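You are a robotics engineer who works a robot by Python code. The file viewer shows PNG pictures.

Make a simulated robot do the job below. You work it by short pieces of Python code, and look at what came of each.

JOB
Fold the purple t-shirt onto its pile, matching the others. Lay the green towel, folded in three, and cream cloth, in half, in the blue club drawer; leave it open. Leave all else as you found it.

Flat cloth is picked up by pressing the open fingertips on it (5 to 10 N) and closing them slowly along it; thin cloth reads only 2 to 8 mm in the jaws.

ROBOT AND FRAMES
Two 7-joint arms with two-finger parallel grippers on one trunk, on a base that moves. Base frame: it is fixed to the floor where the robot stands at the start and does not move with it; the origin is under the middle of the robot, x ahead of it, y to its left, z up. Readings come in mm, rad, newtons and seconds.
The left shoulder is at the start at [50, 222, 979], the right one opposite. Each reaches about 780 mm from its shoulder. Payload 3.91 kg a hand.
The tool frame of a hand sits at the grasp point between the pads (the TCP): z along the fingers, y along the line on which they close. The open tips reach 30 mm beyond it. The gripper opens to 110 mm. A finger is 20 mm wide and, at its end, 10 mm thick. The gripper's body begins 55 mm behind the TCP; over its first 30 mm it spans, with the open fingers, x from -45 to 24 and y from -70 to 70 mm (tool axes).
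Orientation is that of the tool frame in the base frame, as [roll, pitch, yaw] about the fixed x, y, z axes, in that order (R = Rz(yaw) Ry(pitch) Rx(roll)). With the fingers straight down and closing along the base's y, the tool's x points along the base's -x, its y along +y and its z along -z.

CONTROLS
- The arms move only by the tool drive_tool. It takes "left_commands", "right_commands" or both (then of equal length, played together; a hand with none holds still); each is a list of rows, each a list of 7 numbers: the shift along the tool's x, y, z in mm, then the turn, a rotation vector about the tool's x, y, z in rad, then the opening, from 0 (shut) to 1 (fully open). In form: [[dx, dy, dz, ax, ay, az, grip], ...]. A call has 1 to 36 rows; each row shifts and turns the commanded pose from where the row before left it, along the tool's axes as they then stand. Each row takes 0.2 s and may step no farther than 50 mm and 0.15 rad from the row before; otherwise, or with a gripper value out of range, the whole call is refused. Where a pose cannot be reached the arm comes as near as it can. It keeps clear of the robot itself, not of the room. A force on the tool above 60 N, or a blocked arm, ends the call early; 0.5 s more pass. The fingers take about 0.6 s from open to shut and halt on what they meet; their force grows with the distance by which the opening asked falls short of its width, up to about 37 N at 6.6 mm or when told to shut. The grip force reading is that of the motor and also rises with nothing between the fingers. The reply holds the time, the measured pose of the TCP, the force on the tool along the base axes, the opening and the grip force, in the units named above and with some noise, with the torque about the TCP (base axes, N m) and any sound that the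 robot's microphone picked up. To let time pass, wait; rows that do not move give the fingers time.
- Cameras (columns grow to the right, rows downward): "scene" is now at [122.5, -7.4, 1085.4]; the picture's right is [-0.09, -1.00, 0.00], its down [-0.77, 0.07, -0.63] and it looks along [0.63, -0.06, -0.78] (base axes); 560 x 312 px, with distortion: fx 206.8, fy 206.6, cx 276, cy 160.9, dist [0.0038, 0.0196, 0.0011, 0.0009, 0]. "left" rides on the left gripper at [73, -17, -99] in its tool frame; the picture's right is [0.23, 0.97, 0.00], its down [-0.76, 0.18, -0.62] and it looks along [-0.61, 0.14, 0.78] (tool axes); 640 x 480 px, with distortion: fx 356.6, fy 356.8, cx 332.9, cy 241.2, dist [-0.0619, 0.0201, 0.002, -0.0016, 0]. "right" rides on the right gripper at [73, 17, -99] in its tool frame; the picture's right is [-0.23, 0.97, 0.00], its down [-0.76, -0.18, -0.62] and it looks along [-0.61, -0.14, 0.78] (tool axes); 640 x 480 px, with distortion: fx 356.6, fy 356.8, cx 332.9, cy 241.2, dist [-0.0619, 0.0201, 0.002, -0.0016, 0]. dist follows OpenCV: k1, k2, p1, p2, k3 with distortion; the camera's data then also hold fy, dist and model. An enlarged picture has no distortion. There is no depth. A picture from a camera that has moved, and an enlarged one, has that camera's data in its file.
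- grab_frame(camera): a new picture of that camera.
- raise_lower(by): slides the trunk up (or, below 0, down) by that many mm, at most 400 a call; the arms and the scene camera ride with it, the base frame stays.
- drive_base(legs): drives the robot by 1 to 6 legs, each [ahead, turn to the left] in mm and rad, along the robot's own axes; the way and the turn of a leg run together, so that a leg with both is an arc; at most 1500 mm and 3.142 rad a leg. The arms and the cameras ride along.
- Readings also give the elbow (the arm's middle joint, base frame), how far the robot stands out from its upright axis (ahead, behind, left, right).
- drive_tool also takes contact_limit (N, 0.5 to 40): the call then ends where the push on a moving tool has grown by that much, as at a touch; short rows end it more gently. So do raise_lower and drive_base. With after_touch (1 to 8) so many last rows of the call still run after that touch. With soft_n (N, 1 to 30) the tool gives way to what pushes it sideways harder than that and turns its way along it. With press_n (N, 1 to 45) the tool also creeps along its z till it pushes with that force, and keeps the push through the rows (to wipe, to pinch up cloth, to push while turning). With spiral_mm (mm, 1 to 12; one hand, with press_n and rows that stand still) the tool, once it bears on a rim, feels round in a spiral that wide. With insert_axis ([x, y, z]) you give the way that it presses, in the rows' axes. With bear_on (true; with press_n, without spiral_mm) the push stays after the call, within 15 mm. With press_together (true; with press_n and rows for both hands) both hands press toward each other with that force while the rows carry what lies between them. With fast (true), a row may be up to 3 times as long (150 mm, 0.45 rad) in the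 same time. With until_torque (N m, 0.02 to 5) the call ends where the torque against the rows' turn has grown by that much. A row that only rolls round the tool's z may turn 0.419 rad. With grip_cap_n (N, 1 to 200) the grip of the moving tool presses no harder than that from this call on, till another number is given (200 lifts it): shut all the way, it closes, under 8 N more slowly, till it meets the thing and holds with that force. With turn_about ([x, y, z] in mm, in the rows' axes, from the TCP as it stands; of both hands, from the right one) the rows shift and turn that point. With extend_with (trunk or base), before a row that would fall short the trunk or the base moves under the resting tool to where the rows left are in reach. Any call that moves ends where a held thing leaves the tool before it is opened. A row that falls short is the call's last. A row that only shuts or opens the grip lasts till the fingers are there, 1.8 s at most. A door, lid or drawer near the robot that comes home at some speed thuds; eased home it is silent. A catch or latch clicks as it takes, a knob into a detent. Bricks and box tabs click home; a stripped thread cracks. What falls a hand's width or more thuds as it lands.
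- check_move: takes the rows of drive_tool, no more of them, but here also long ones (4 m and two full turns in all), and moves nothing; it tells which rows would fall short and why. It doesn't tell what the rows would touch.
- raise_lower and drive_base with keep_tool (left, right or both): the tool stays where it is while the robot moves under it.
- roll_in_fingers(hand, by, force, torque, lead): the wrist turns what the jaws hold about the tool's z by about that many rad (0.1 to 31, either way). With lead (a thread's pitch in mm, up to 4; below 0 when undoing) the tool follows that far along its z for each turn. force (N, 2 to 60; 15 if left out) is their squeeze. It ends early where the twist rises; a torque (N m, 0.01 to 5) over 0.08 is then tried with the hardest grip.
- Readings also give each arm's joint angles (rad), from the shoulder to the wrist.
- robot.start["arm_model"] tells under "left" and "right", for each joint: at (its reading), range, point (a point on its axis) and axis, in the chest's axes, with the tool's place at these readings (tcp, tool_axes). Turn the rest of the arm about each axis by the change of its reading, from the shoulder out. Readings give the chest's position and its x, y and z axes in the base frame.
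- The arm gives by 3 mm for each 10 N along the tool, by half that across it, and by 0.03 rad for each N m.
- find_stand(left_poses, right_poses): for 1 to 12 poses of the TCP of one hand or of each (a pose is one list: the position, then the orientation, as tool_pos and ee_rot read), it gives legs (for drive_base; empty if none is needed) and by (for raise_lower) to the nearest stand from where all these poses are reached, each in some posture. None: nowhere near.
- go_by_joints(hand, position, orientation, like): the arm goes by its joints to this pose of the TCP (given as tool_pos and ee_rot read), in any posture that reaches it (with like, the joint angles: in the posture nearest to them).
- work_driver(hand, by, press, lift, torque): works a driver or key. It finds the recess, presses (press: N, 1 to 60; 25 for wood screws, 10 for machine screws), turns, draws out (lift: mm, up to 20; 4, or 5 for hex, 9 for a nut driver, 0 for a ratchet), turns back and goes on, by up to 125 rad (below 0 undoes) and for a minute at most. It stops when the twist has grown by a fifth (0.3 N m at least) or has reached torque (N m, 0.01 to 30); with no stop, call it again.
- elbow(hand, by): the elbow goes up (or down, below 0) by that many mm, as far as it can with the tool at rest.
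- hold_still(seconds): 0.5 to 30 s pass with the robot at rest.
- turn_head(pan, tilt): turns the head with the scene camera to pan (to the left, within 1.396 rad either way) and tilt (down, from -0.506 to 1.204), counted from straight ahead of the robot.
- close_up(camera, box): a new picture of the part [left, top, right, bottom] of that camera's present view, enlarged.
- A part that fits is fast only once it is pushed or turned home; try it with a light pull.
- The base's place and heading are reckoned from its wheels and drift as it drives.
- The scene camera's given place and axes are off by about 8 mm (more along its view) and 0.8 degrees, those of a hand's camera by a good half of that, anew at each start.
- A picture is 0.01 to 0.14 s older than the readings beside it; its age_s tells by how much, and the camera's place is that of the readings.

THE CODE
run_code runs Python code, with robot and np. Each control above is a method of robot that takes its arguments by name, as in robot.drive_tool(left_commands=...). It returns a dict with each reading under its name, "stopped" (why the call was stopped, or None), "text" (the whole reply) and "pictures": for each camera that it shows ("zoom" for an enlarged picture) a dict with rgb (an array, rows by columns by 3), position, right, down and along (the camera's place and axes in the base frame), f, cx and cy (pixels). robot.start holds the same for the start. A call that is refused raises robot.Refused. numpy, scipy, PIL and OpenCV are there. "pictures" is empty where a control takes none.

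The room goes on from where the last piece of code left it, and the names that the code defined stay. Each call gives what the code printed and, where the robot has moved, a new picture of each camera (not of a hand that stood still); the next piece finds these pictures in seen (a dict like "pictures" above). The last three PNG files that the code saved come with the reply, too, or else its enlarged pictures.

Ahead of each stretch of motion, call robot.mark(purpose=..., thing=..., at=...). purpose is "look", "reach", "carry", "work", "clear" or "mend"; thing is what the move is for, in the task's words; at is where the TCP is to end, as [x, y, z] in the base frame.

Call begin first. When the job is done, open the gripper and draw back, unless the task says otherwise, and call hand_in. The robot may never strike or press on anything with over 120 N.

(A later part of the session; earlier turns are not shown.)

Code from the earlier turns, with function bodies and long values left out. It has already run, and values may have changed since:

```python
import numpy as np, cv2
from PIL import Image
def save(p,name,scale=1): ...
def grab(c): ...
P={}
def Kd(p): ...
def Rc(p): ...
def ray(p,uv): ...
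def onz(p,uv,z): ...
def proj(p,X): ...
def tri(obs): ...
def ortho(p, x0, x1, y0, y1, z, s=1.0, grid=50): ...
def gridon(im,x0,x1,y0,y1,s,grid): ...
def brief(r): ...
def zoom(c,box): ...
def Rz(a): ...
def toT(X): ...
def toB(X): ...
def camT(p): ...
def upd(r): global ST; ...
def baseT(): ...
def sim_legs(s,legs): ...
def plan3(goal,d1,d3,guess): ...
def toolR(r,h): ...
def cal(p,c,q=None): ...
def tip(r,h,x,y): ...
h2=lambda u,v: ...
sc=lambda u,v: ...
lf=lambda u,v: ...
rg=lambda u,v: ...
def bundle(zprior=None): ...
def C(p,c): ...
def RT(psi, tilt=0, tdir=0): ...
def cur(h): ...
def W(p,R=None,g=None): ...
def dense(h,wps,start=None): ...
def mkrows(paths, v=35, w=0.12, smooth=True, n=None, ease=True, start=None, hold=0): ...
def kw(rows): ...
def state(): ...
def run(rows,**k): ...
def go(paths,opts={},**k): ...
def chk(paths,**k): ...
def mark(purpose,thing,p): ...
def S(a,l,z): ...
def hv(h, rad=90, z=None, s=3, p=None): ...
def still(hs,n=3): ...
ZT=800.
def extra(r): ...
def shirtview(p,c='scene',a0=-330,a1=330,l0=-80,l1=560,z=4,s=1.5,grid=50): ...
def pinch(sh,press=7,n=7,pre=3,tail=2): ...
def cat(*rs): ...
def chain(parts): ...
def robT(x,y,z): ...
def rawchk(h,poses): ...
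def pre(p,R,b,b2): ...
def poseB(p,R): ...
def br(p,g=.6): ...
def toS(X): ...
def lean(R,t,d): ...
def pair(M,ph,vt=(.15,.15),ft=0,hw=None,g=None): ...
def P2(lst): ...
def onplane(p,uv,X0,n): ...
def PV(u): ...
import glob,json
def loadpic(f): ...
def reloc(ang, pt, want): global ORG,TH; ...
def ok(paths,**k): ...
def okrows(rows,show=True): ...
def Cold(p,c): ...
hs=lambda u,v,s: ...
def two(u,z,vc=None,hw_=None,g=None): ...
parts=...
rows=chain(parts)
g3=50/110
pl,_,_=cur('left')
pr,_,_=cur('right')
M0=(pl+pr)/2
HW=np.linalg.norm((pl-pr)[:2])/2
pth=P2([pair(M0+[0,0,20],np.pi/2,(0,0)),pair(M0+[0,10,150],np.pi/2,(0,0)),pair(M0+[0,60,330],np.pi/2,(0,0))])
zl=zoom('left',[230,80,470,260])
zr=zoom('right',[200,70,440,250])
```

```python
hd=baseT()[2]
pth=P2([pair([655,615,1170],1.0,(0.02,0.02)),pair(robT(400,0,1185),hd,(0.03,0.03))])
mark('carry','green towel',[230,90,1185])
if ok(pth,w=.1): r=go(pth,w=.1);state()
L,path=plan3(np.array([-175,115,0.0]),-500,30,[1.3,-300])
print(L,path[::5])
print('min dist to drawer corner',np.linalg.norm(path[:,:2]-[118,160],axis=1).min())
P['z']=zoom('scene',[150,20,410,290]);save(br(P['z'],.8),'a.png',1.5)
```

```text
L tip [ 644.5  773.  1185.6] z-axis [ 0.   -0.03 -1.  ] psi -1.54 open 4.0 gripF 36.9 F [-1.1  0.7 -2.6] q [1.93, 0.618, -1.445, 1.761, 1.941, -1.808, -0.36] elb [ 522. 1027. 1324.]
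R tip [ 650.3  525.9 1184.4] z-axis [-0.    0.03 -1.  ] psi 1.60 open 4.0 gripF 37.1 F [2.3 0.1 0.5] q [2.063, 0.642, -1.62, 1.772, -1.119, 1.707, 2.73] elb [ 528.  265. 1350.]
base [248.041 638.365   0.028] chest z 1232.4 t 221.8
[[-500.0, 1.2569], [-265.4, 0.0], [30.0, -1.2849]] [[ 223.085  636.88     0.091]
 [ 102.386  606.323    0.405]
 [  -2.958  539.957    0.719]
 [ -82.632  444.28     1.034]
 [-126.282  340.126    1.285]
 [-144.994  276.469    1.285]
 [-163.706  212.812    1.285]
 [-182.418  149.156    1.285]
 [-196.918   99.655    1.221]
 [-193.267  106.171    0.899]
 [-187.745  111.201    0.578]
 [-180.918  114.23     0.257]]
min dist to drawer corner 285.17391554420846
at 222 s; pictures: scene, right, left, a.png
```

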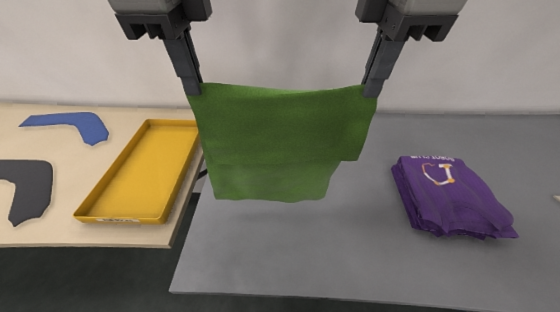

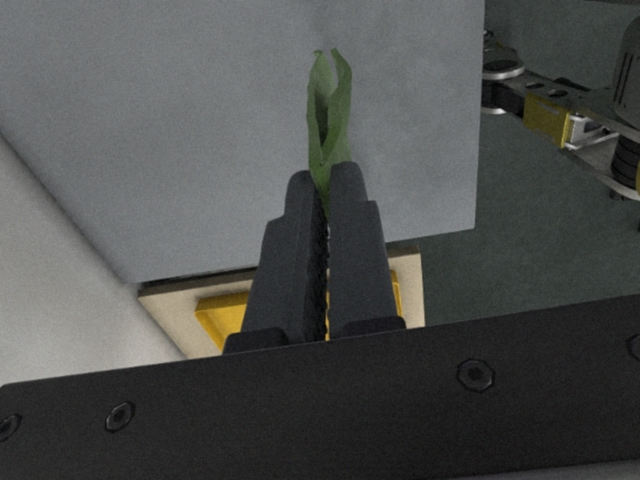

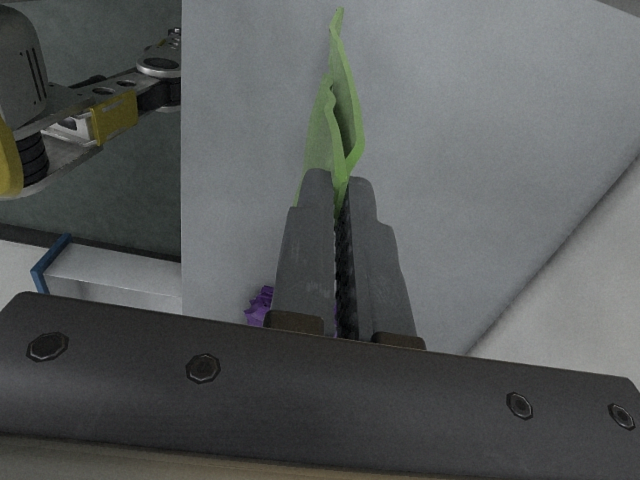

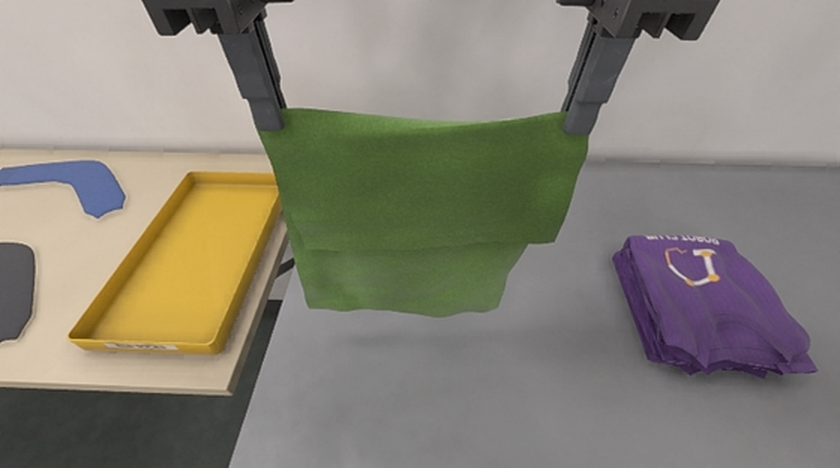

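```python
pl,_,_=cur('left');pr,_,_=cur('right');M=(pl+pr)/2;fd=np.array([np.cos(hd),np.sin(hd),0])
cs=C(P['z'],'scene')
print('long',onplane(cs,[hs(308,308,1.5),hs(430,316,1.5),hs(498,310,1.5)],M+fd*3,fd)-M)
print('flap',onplane(cs,[hs(300,250,1.5),hs(430,249,1.5),hs(555,242,1.5)],M-fd*6,fd)-M)
r=upd(robot.drive_base(legs=L));extra(r)
r=upd(robot.turn_head(pan=-0.35,tilt=0.95));state()
P['s16']=grab('scene');save(br(P['s16'],.8),'a.png',2)
```

```text
long [[  -1.491  160.407 -291.229]
 [   3.441  -15.693 -310.626]
 [   6.158 -112.715 -292.294]]
flap [[  -9.843  137.138 -152.705]
 [  -5.721  -10.048 -149.255]
 [  -1.902 -146.391 -135.958]]
   > cut short: leg 1
L tip [ 224.8  240.4 1185.2] z-axis [-0.   -0.03 -1.  ] psi -1.56 open 4.0 gripF 37.1 F [-0.1 -2.3 -1.5] q [1.925, 0.618, -1.442, 1.759, 1.941, -1.81, -0.363] elb [ 107.  497. 1323.]
R tip [ 226.8   -7.3 1184.8] z-axis [-0.    0.03 -1.  ] psi 1.58 open 4.0 gripF 37.2 F [ 0.9 -0.2  0.2] q [2.061, 0.642, -1.616, 1.77, -1.119, 1.709, 2.73] elb [  99. -266. 1350.]
base [-177.607  115.464    0.01 ] chest z 1232.4 t 233.1
at 233 s; pictures: scene, right, left, a.png
```

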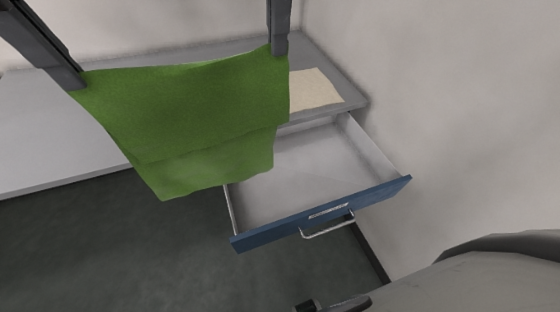

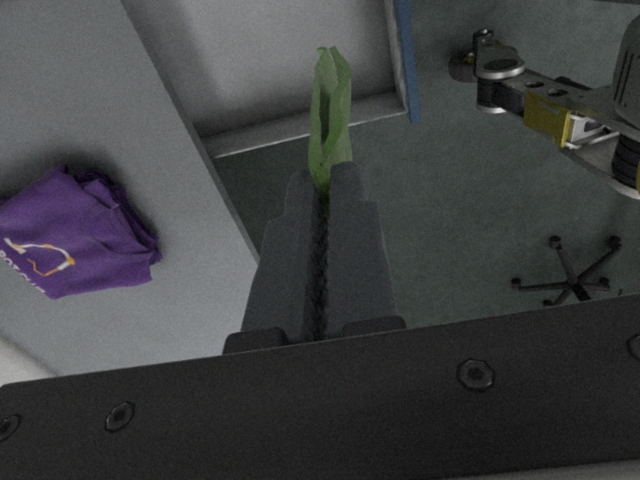

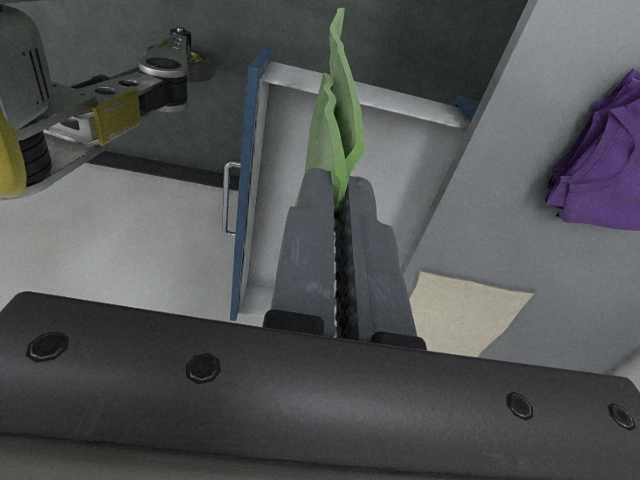

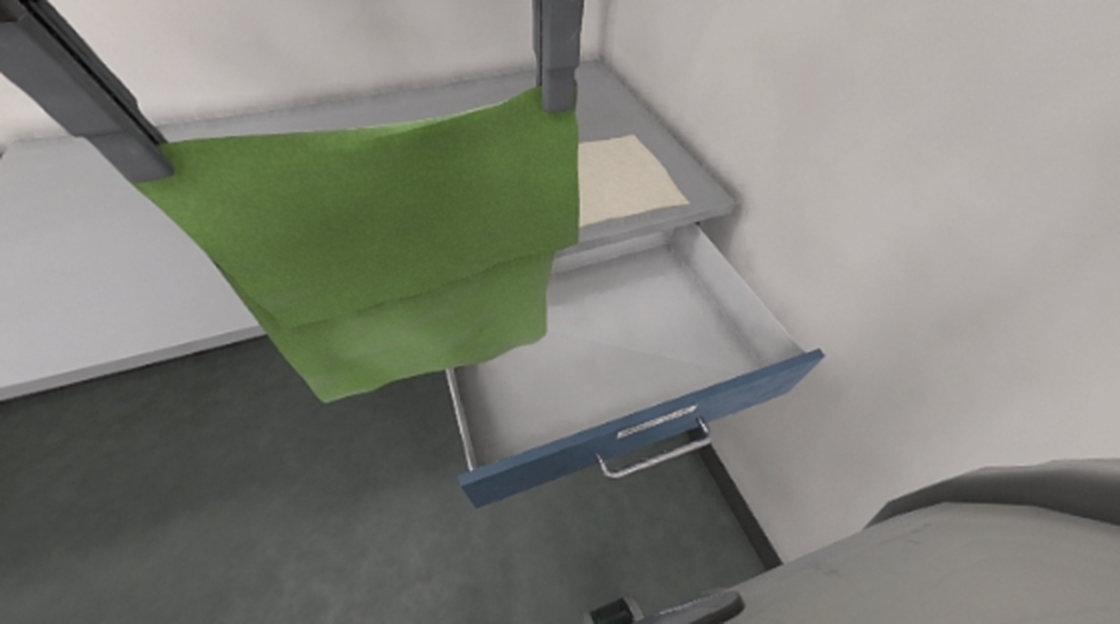

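```python
P['z']=zoom('scene',[210,90,430,270]);save(br(P['z'],.8),'a.png',2);print(P['z']['rgb'].shape)
cs=C(P['s16'],'scene');cl=C(seen['left'],'left');cr=C(seen['right'],'right')
print('edge',onz(cs,[(0,194),(125,165),(366,102.5)],ZT),onz(cl,[(530,0),(410,275)],ZT),onz(cr,[(122,0),(258,262)],ZT))
print('panel top left outer',tri([(cs,(229.5,241.5)),(cl,(247,70)),(cr,(420,122))]))
print('panel top right outer',tri([(cs,(412,178)),(cl,(230,319))]))
print('cream',onz(cs,[(344.5,102),(317,68)],803),onz(cl,[(420,272),(534,293)],803))
print('wall',onz(cs,[(351,222),(390,284)],0), onz(cs,[(368,102),(299,31)],ZT))
ims=[ortho(cs,50,800,-550,300,648,0.8,50),ortho(cl,50,800,-550,300,760,0.8,50)]
save(br(np.hstack(ims),.8),'b.png')
```

```text
(312, 560, 3)
edge [[ 446.885  710.902  800.   ]
 [ 445.627  416.3    800.   ]
 [ 463.366 -465.031  800.   ]] [[ 442.193  330.303  800.   ]
 [ 473.408 -144.315  800.   ]] [[461.332 -87.064 800.   ]
 [452.155 356.844 800.   ]]
panel top left outer (array([119.69 , 157.573, 775.431]), [np.float64(0.7923913229838112), np.float64(3.5276012641688523), np.float64(3.237546899995258)])
panel top right outer (array([ 126.207, -422.233,  770.184]), [np.float64(1.2340354715396924), np.float64(1.2340354715396595)])
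cream [[ 490.85  -383.481  803.   ]
 [ 750.086 -387.04   803.   ]] [[ 487.941 -128.818  803.   ]
 [ 749.096 -127.345  803.   ]]
wall [[ 229.018 -524.674    0.   ]
 [-141.015 -543.517    0.   ]] [[ 463.436 -474.238  800.   ]
 [1141.388 -459.201  800.   ]]
at 233 s; pictures: a.png, b.png
```

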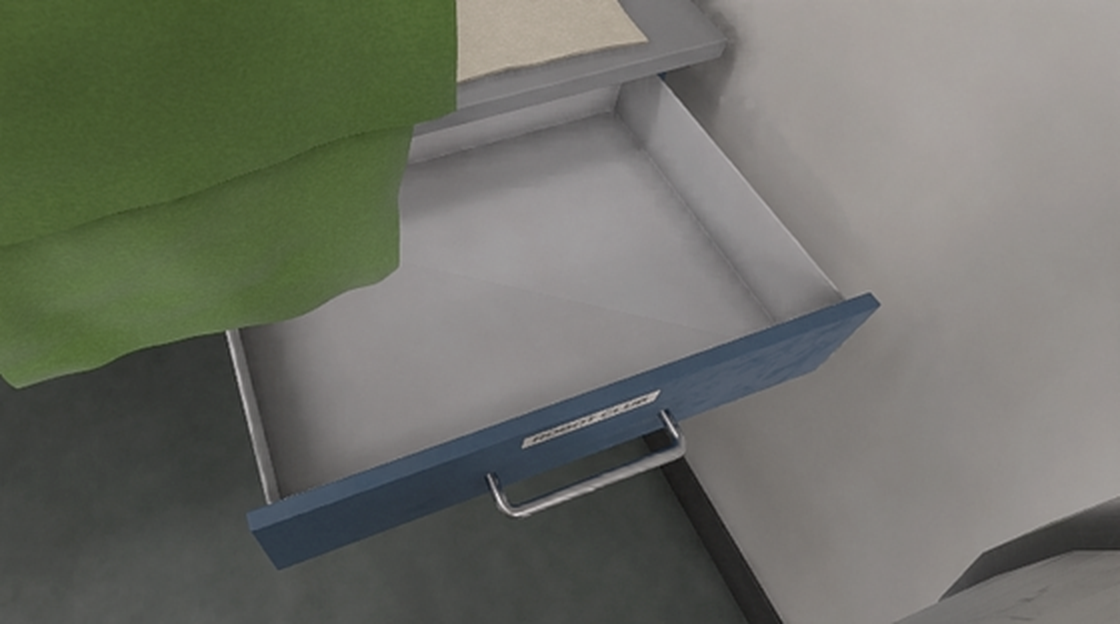

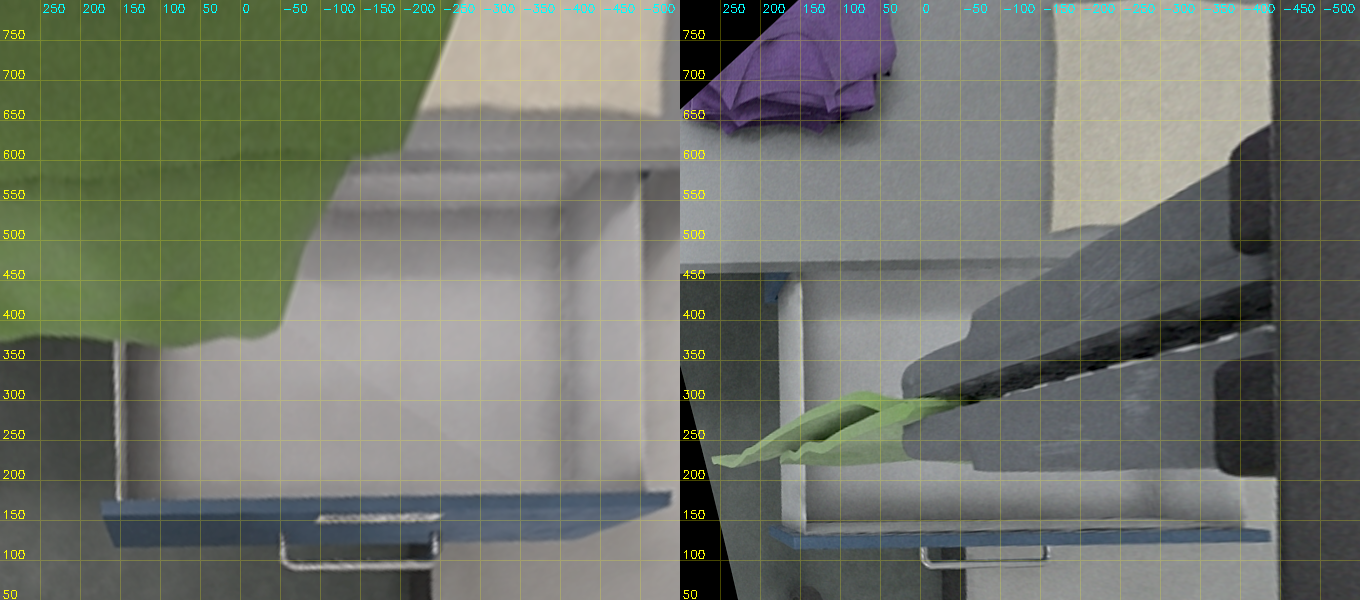

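```python
reloc(0.015,[120,157.5],[120,158]);state()
ZF=648.
def tp(u,v,h,ft=0,g=None): return pair([u,v,ZF+h],0.0,(0.03,0.03),ft=ft,g=g)
pth=P2([tp(185,-40,470),tp(165,-58,350),tp(168,-59,312),tp(228,-58,250),tp(280,-55,200),tp(314,-52,166)])
rest=P2([tp(272,-48,122),tp(228,-44,82,-.1),tp(186,-42,50,-.2),tp(168,-41,42,-.22)])
print(ok({h:pth[h]+rest[h] for h in pth},v=26))
mark('carry','green towel',[168,-41,ZF+42])
if ok(pth,v=26): r=go(pth,v=26);state()
pL,pR=grab('left'),grab('right');P['s17']=grab('scene')
ims=[ortho(C(P['s17'],'scene'),100,480,-260,180,ZF+3,1.0,50),ortho(C(pL,'left'),100,480,-260,180,ZF+3,1.0,50),ortho(C(pR,'right'),100,480,-260,180,ZF+3,1.0,50)]
save(br(np.hstack(ims),.8),'b.png')
```

```text
L tip [ 226.   239.3 1185.2] z-axis [-0.   -0.03 -1.  ] psi -1.58 open 4.0 gripF 37.1 F [-0.2 -2.3 -1.5] q [1.925, 0.618, -1.442, 1.759, 1.941, -1.81, -0.363] elb [ 112.  498. 1323.]
R tip [ 224.3   -8.3 1184.8] z-axis [-0.    0.03 -1.  ] psi 1.57 open 4.0 gripF 37.2 F [ 0.9 -0.3  0.2] q [2.061, 0.642, -1.616, 1.77, -1.119, 1.709, 2.73] elb [  93. -265. 1350.]
base [-178.204  120.433   -0.005] chest z 1232.4 t 233.1
True
L tip [314.2  71.9 814.3] z-axis [ 0.   -0.03 -1.  ] psi -1.57 open 4.0 gripF 36.5 F [ 0.3 -0.2  0.8] q [1.276, -0.096, -1.847, 0.853, 1.517, -1.169, -0.569] elb [ 154.  293. 1141.]
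R tip [ 314.1 -176.2  813.7] z-axis [-0.    0.03 -1.  ] psi 1.57 open 4.0 gripF 37.4 F [ 0.6 -0.2 -0.8] q [1.353, 0.771, -1.915, 1.295, -1.564, 1.038, 2.112] elb [  92. -297. 1177.]
base [-178.204  120.433   -0.005] chest z 1232.3 t 238.4
at 239 s; pictures: scene, right, left, b.png
```

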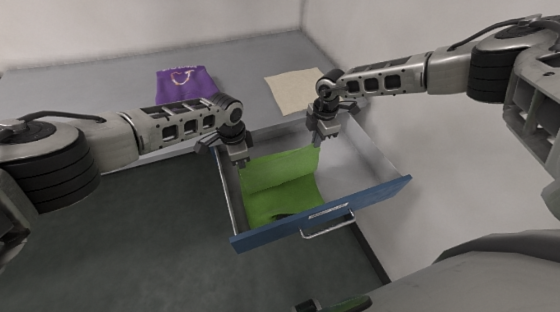

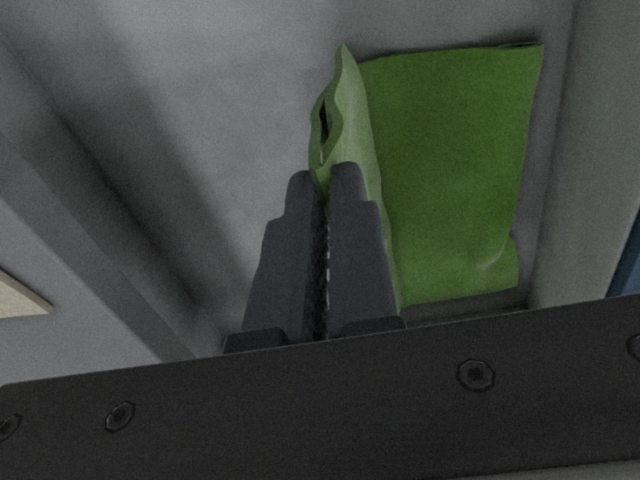

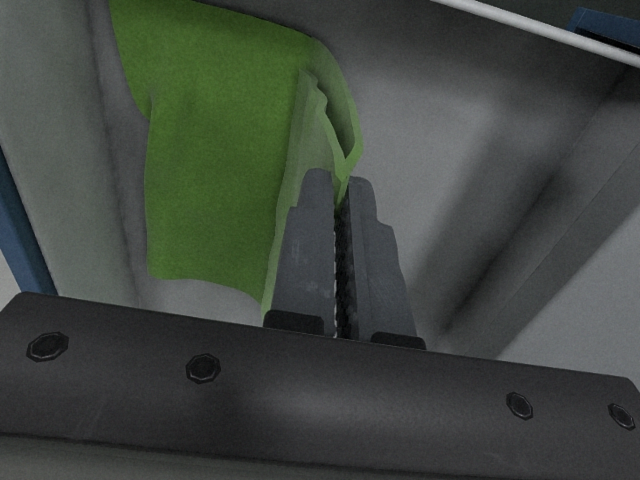

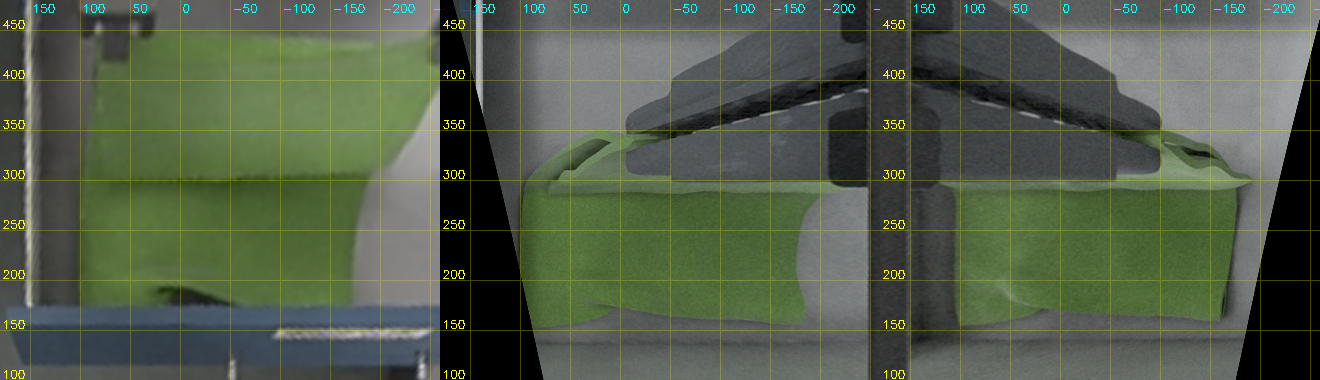

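```python
zr=zoom('right',[300,20,620,330]);zl=zoom('left',[80,0,400,320]);zs=zoom('scene',[230,140,350,240])
save(np.hstack([br(zl,.55),br(zr,.55)]),'a.png');save(br(zs,.6),'b.png',2)
```

```text
at 239 s; pictures: a.png, b.png
```

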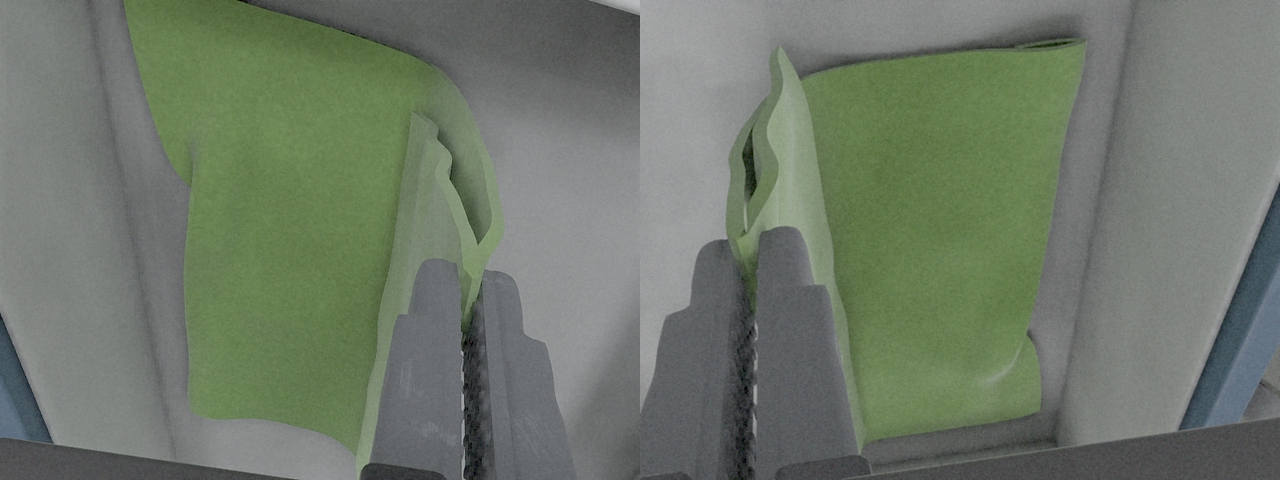

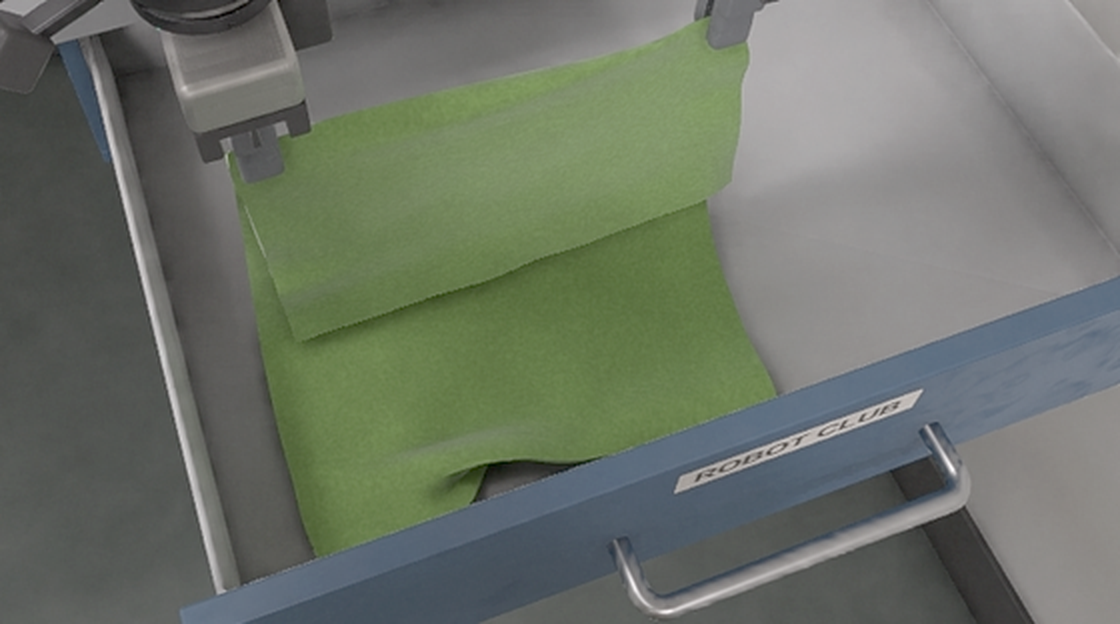

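```python
mark('mend','green towel',[156,-59,ZF+345])
pth=P2([tp(270,-55,212),tp(205,-58,285),tp(157,-59,348)])
if ok(pth,v=28): r=go(pth,v=28);state()
zs=zoom('scene',[200,60,380,260]);save(br(zs,.7),'b.png',2)
zr=zoom('right',[200,0,480,220]);zl=zoom('left',[200,0,480,220])
save(np.hstack([br(zl,.6),br(zr,.6)]),'a.png')
```

```text
L tip [157.6  65.9 996.3] z-axis [ 0.   -0.03 -1.  ] psi -1.57 open 4.0 gripF 36.5 F [ 1.5 -1.6 -3. ] q [1.67, 0.122, -1.717, 1.819, 1.63, -1.389, 0.119] elb [ 171.  357. 1259.]
R tip [ 156.3 -183.1  995.4] z-axis [ 0.    0.03 -1.  ] psi 1.57 open 4.0 gripF 37.2 F [ 2.1  1.1 -1.7] q [1.777, 1.365, -1.861, 2.217, -1.571, 1.454, 2.41] elb [ -49. -390. 1243.]
base [-178.204  120.433   -0.005] chest z 1232.3 t 241.7
at 242 s; pictures: scene, right, left, b.png, a.png
```

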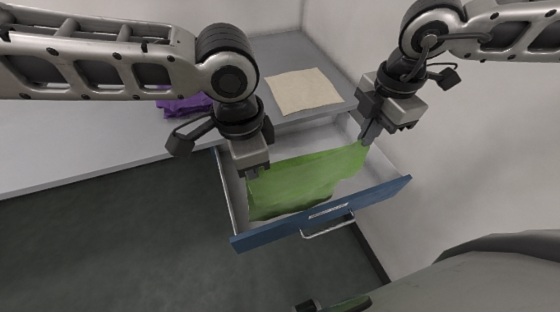

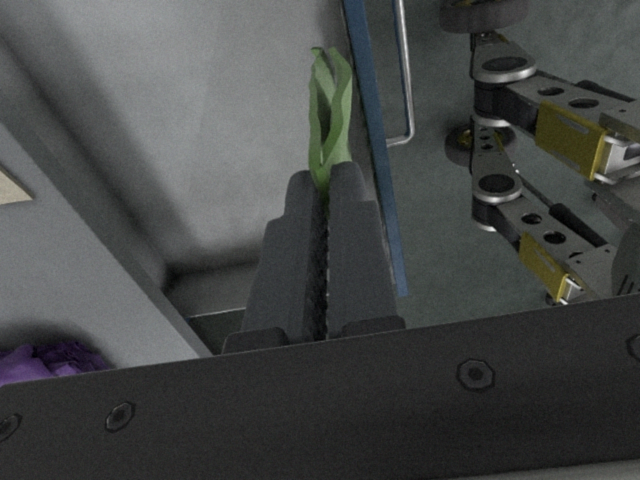

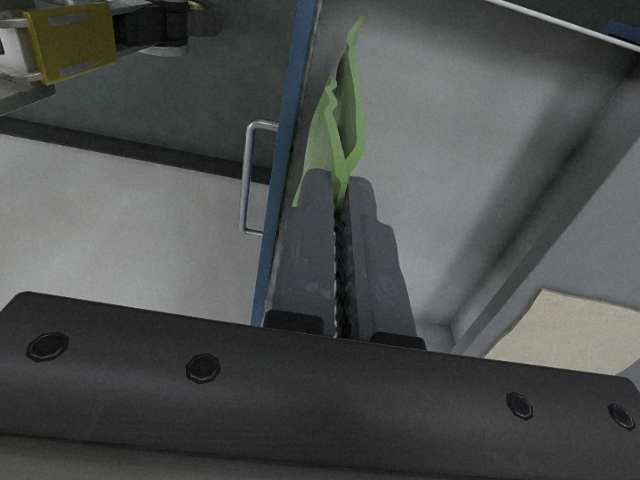

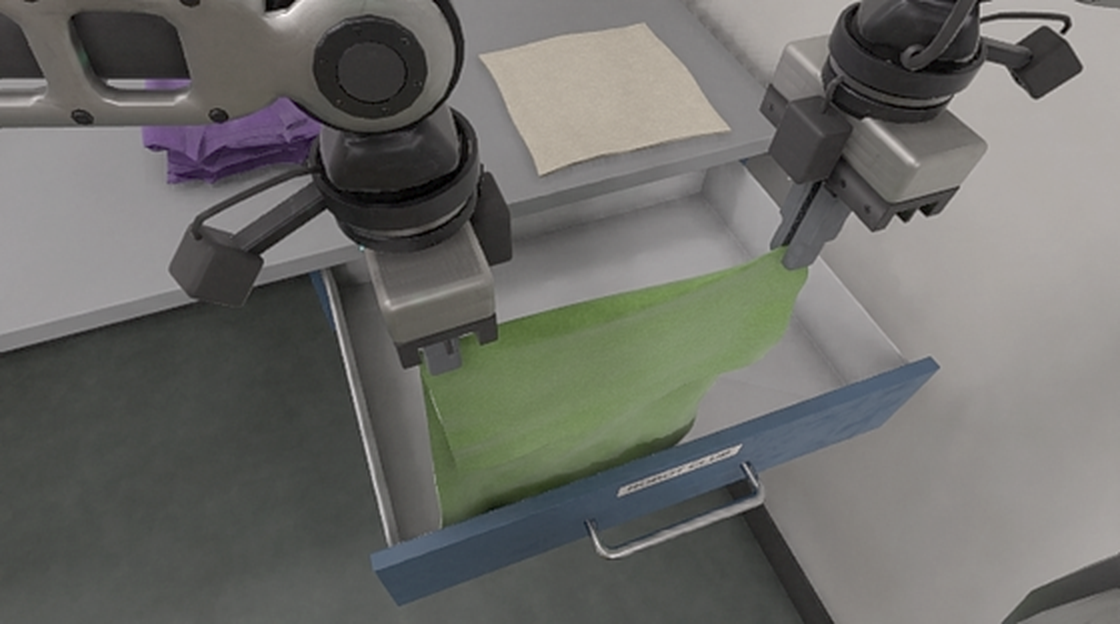

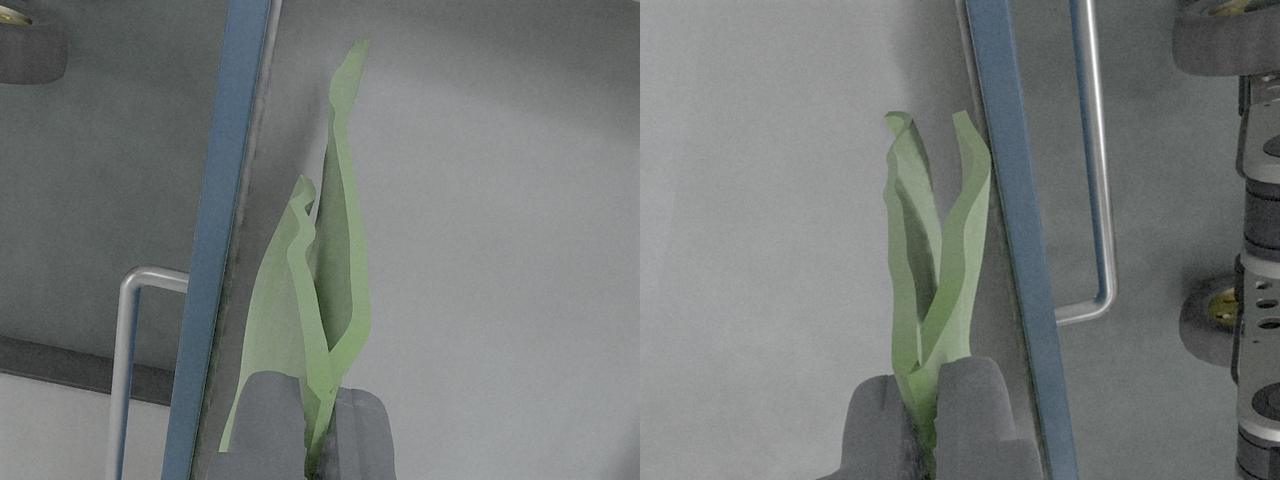

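```python
mark('carry','green towel',[318,-40,ZF+170])
pth=P2([tp(142,-50,352),tp(166,-47,334),tp(208,-46,309),tp(258,-44,254),tp(300,-42,205),tp(322,-40,172)])
if ok(pth,v=22): r=go(pth,v=22);state()
pL,pR=grab('left'),grab('right');zs=zoom('scene',[230,140,350,240])
ims=[ortho(C(zs,'scene'),100,480,-260,180,ZF+3,1.0,50),ortho(C(pL,'left'),100,480,-260,180,ZF+3,1.0,50),ortho(C(pR,'right'),100,480,-260,180,ZF+3,1.0,50)]
save(br(np.hstack(ims),.8),'b.png')
zr=zoom('right',[300,20,620,330]);zl=zoom('left',[80,0,400,320])
save(np.hstack([br(zl,.55),br(zr,.55)]),'a.png');save(br(zs,.6),'c.png',2)
```

```text
L tip [321.7  83.7 818.9] z-axis [-0.   -0.04 -1.  ] psi -1.57 open 4.0 gripF 36.8 F [ 2.4 -0.2 -1.9] q [1.278, -0.061, -1.824, 0.862, 1.513, -1.176, -0.595] elb [ 156.  303. 1143.]
R tip [ 321.6 -163.9  820.8] z-axis [ 0.    0.03 -1.  ] psi 1.57 open 4.0 gripF 37.0 F [ 0.9  0.5 -0.8] q [1.356, 0.742, -1.894, 1.283, -1.571, 1.061, 2.126] elb [  97. -290. 1177.]
base [-178.204  120.433   -0.005] chest z 1233.1 t 245.9
at 247 s; pictures: scene, right, left, b.png, a.png, c.png
```

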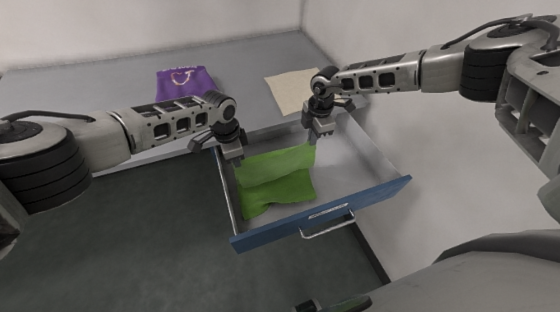

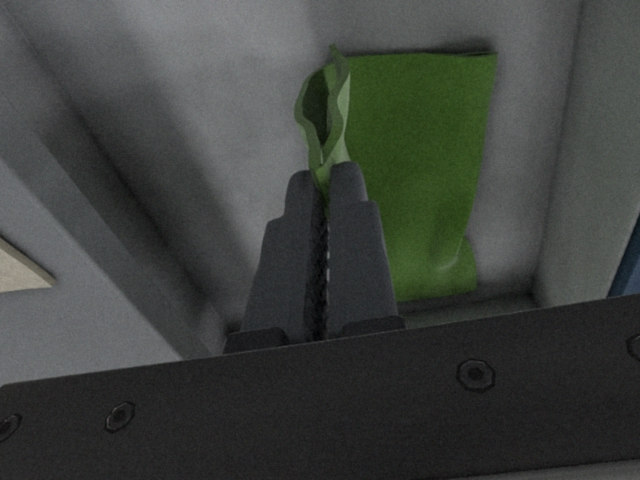

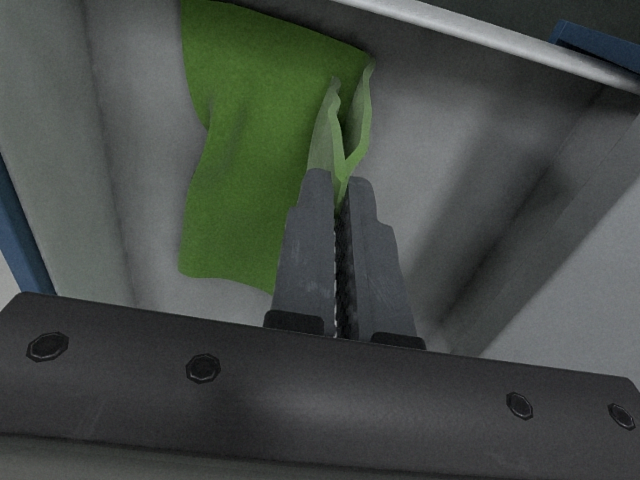

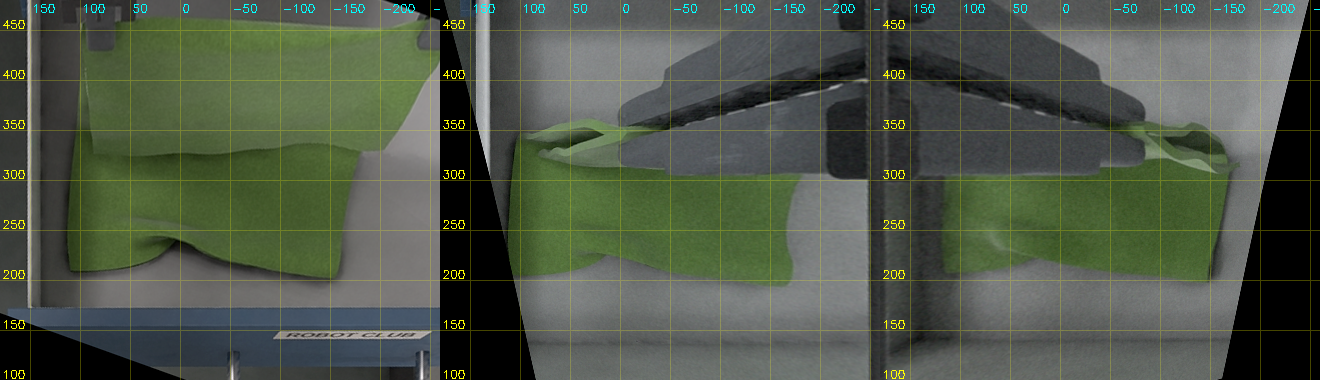

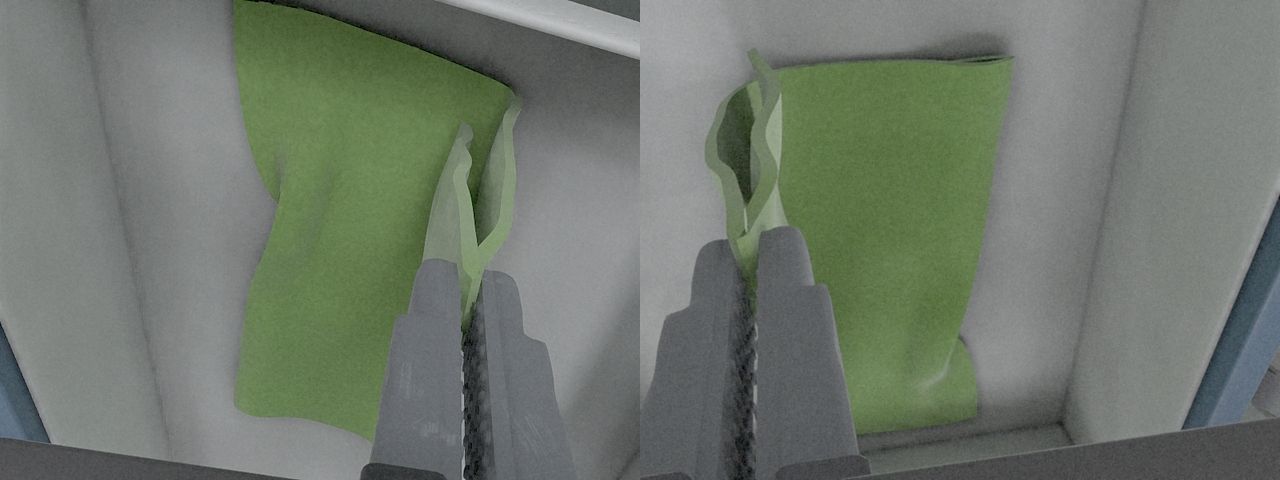

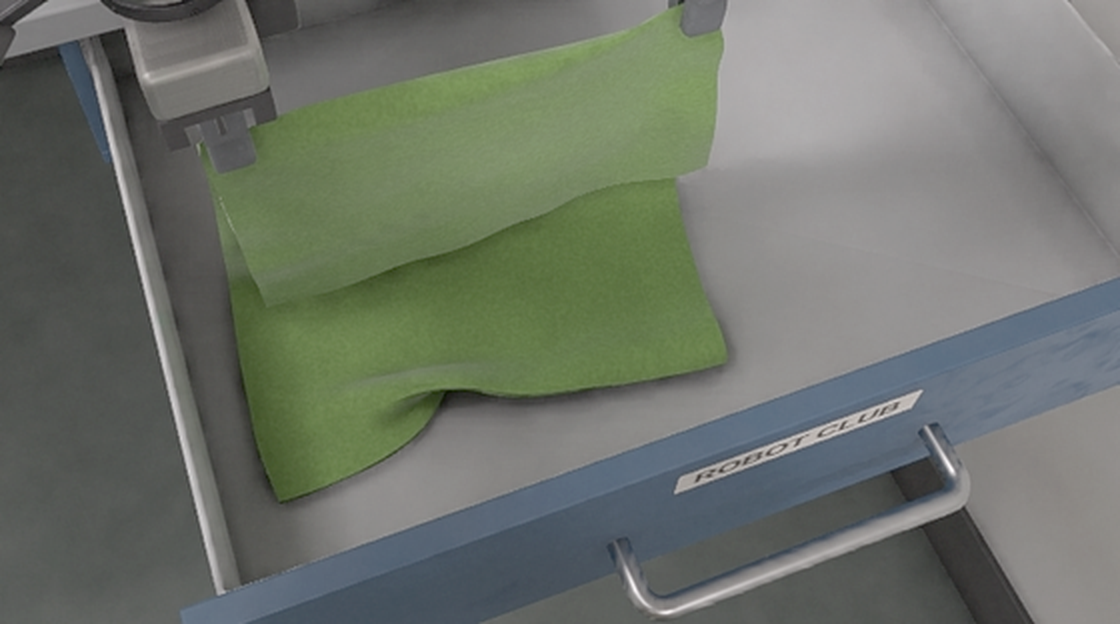

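```python
fs=sorted(glob.glob('pics/*.json'))
for f in fs[-125:]:
    d=json.load(open(f));print(f[5:-5],np.round(toT(d['position'])).astype(int),int(d['f']),end=' | ')
```

```text
169_right [  81  -66 1079] 356 | 169_scene [-177  142 1196] 206 | 172_left [ 119  397 1074] 356 | 172_right [  81  -66 1079] 356 | 172_scene [-177  142 1196] 206 | 177_left [ 119  397 1074] 356 | 177_right [  81  -66 1079] 356 | 177_scene [-177  142 1196] 206 | 179_right [ 179 -199  812] 356 | 180_zoom [-177  142 1196] 804 | 181_left [ 119  397 1074] 356 | 181_right [ 179 -199  812] 356 | 181_scene [-177  142 1196] 206 | 184_left [ 119  397 1074] 356 | 184_right [ 187 -199  775] 356 | 184_scene [-177  142 1195] 206 | 187_zoom [-177  142 1195] 323 | 188_left [ 119  397 1074] 356 | 188_right [  19 -191  776] 356 | 188_scene [-177  142 1195] 206 | 191_left [ 119  397 1074] 356 | 191_right [  19 -191  776] 356 | 191_scene [-177  142 1195] 206 | 193_zoom [-333  150 1195] 323 | 194_left [ -37  405 1075] 356 | 194_right [-135 -184  776] 356 | 194_scene [-333  150 1195] 206 | 197_left [ -36  405 1074] 356 | 197_right [ -65  -66 1079] 356 | 197_scene [-332  150 1196] 206 | 201_scene [ 380 1791 1343] 206 | 202_left [ 661 2024 1224] 356 | 202_right [ 651 1552 1230] 356 | 202_scene [ 380 1791 1343] 206 | 203_zoom [ 380 1791 1343] 693 | 204_zoom [ 651 1552 1230] 725 | 205_zoom [ 661 2024 1224] 975 | 207_left [ 661 2024 1224] 356 | 207_right [ 651 1552 1230] 356 | 207_scene [ 380 1791 1343] 206 | 209_left [ 587 1762 1008] 356 | 210_right [ 776 1609 1009] 356 | 211_left [ 587 1762 1008] 356 | 211_right [ 776 1609 1009] 356 | 211_scene [ 381 1791 1343] 206 | 214_left [ 592 1743  932] 356 | 215_right [ 773 1610  933] 356 | 216_left [ 592 1743  932] 356 | 216_right [ 773 1610  933] 356 | 216_scene [ 380 1791 1343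] 206 | 218_zoom [ 592 1740  932] 930 | 219_zoom [ 768 1622  933] 930 | 220_left [ 592 1740  932] 356 | 220_right [ 768 1622  933] 356 | 220_scene [ 380 1791 1343] 206 | 223_zoom [ 381 1791 1344] 281 | 224_left [ 588 1760 1206] 356 | 224_right [ 743 1594 1205] 356 | 224_scene [ 381 1791 1344] 206 | 227_zoom [ 381 1791 1343] 281 | 228_left [ 587 1884 1278] 356 | 228_right [ 729 1580 1280] 356 | 228_scene [ 381 1791 1343] 206 | 231_zoom [ 381 1791 1342] 281 | 232_left [ 584 1942 1278] 356 | 232_right [ 727 1607 1279] 356 | 232_scene [ 381 1791 1342] 206 | 234_scene [ 378  641 1342] 206 | 235_left [ 576  797 1278] 356 | 235_right [ 729  466 1279] 356 | 235_scene [ 378  641 1342] 206 | 236_zoom [ 576  797 1278] 930 | 237_zoom [ 729  466 1279] 930 | 240_scene [ 378  641 1342] 206 | 241_left [447 761 941] 356 | 241_right [588 419 941] 356 | 241_scene [ 378  641 1342] 206 | 244_left [458 520 978] 356 | 245_right [856 515 979] 356 | 246_scene [ 378  641 1342] 206 | 247_left [458 520 978] 356 | 247_right [856 515 979] 356 | 247_scene [ 378  641 1342] 206 | 251_zoom [459 521 932] 930 | 252_zoom [853 515 933] 930 | 253_left [459 521 932] 356 | 253_right [853 515 933] 356 | 253_scene [ 377  641 1342] 206 | 256_zoom [ 463  580 1259] 930 | 257_zoom [ 856  577 1259] 930 | 258_left [ 463  580 1259] 356 | 258_right [ 856  577 1259] 356 | 258_scene [ 378  641 1343] 206 | 261_zoom [ 378  641 1342] 239 | 262_left [ 635  843 1312] 356 | 262_right [ 639  442 1312] 356 | 262_scene [ 378  641 1342] 206 | 265_scene [ -63   93 1334] 206 | 266_left [ 210  317 1312] 356 | 266_right [ 206  -85 1312] 356 | 266_scene [ -63   93 1334] 206 | 267_zoom [ -63   93 1334] 359 | 271_left [297 150 941] 356 | 272_right [ 296 -253  941] 356 | 273_scene [ -63   93 1334] 206 | 274_left [297 150 940] 356 | 274_right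 [ 296 -253  941] 356 | 274_scene [ -63   93 1334] 206 | 275_zoom [ 296 -253  941] 526 | 276_zoom [297 150 940] 513 | 277_zoom [ -63   93 1334] 645 | 280_zoom [ -63   93 1334] 322 | 281_zoom [ 138 -260 1122] 745 | 282_zoom [ 140  144 1123] 745 | 283_left [ 140  144 1123] 356 | 283_right [ 138 -260 1122] 356 | 283_scene [ -63   93 1334] 206 | 286_left [304 162 945] 356 | 287_right [ 304 -241  948] 356 | 288_zoom [ -63   93 1334] 645 | 289_zoom [ 303 -241  948] 526 | 290_zoom [304 162 945] 513 | 291_left [304 162 945] 356 | 291_right [ 303 -241  948] 356 | 291_scene [ -63   93 1334] 206 |
at 247 s; pictures: none, as the robot has not moved
```

```python
def crop(f,box,s,g=.7):
    im=Image.open('pics/'+f+'.png').convert('RGB').crop(box);im=im.resize((int(im.width*s),int(im.height*s)),Image.LANCZOS);return br(np.array(im),g)
def pad(ims):
    H=max(i.shape[0] for i in ims);return np.hstack([np.pad(i,((0,H-i.shape[0]),(0,0),(0,0))) for i in ims])
save(pad([crop('261_zoom',(170,130,390,230),3.2),crop('266_right',(285,30,375,130),4)]),'a.png')
save(pad([crop('240_scene',(195,165,295,275),5),crop('246_scene',(185,195,285,285),5)]),'b.png')
save(pad([crop('231_zoom',(85,90,230,240),3.5),crop('236_zoom',(300,30,520,420),1.4)]),'c.png')
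```

```text
at 247 s; pictures: a.png, b.png, c.png
```

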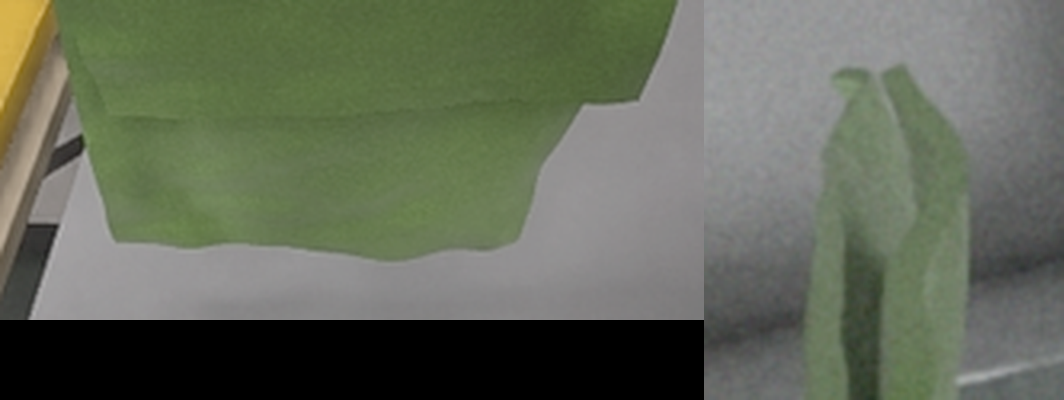

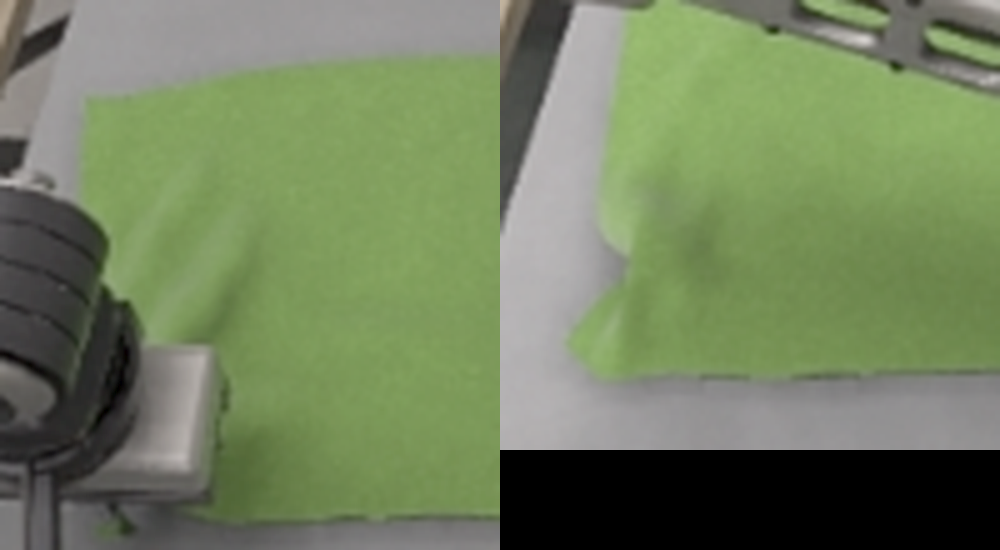

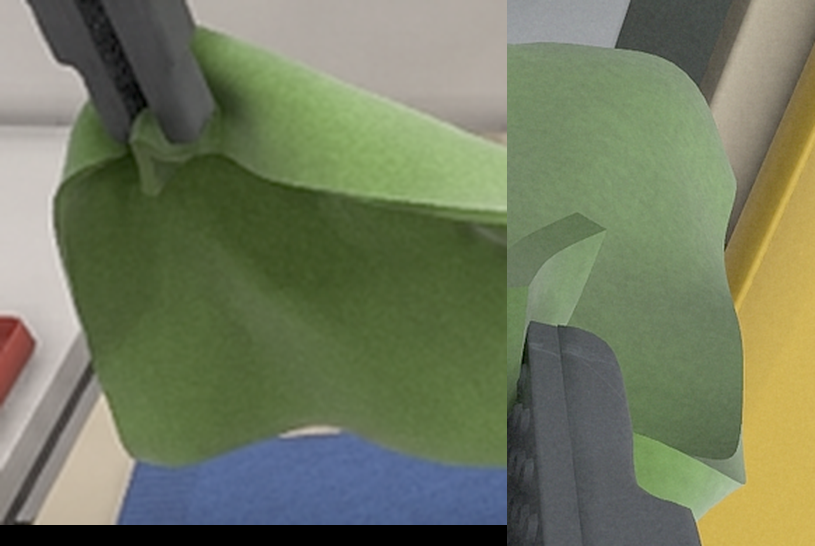

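```python
mark('work','green towel',[190,-30,ZF+28])
pth=P2([tp(300,-37,142),tp(255,-33,95,-.08),tp(212,-30,48,-.2),tp(191,-29,28,-.28)])
if ok(pth,v=20): r=go(pth,v=20);state()
pL,pR=grab('left'),grab('right');zs=zoom('scene',[210,130,350,250])
ims=[ortho(C(zs,'scene'),100,480,-260,180,ZF+10,1.0,50),ortho(C(pL,'left'),100,480,-260,180,ZF+10,1.0,50),ortho(C(pR,'right'),100,480,-260,180,ZF+10,1.0,50)]
save(br(np.hstack(ims),.8),'b.png');save(br(zs,.6),'c.png',2)
```

```text
L tip [190.4  95.  676.3] z-axis [-0.28 -0.02 -0.96] psi -1.57 open 4.0 gripF 37.2 F [ 0.7  0.4 -1.7] q [0.941, -0.12, -1.876, 0.682, 1.564, -1.122, -0.714] elb [ 107.  286. 1055.]
R tip [ 191.5 -153.2  676.2] z-axis [-0.28  0.03 -0.96] psi 1.56 open 4.0 gripF 37.0 F [ 2.3 -0.6 -0.2] q [1.049, 0.625, -1.983, 1.126, -1.485, 0.977, 2.079] elb [  86. -262. 1099.]
base [-178.204  120.433   -0.005] chest z 1232.2 t 249.6
at 250 s; pictures: scene, right, left, b.png, c.png
```

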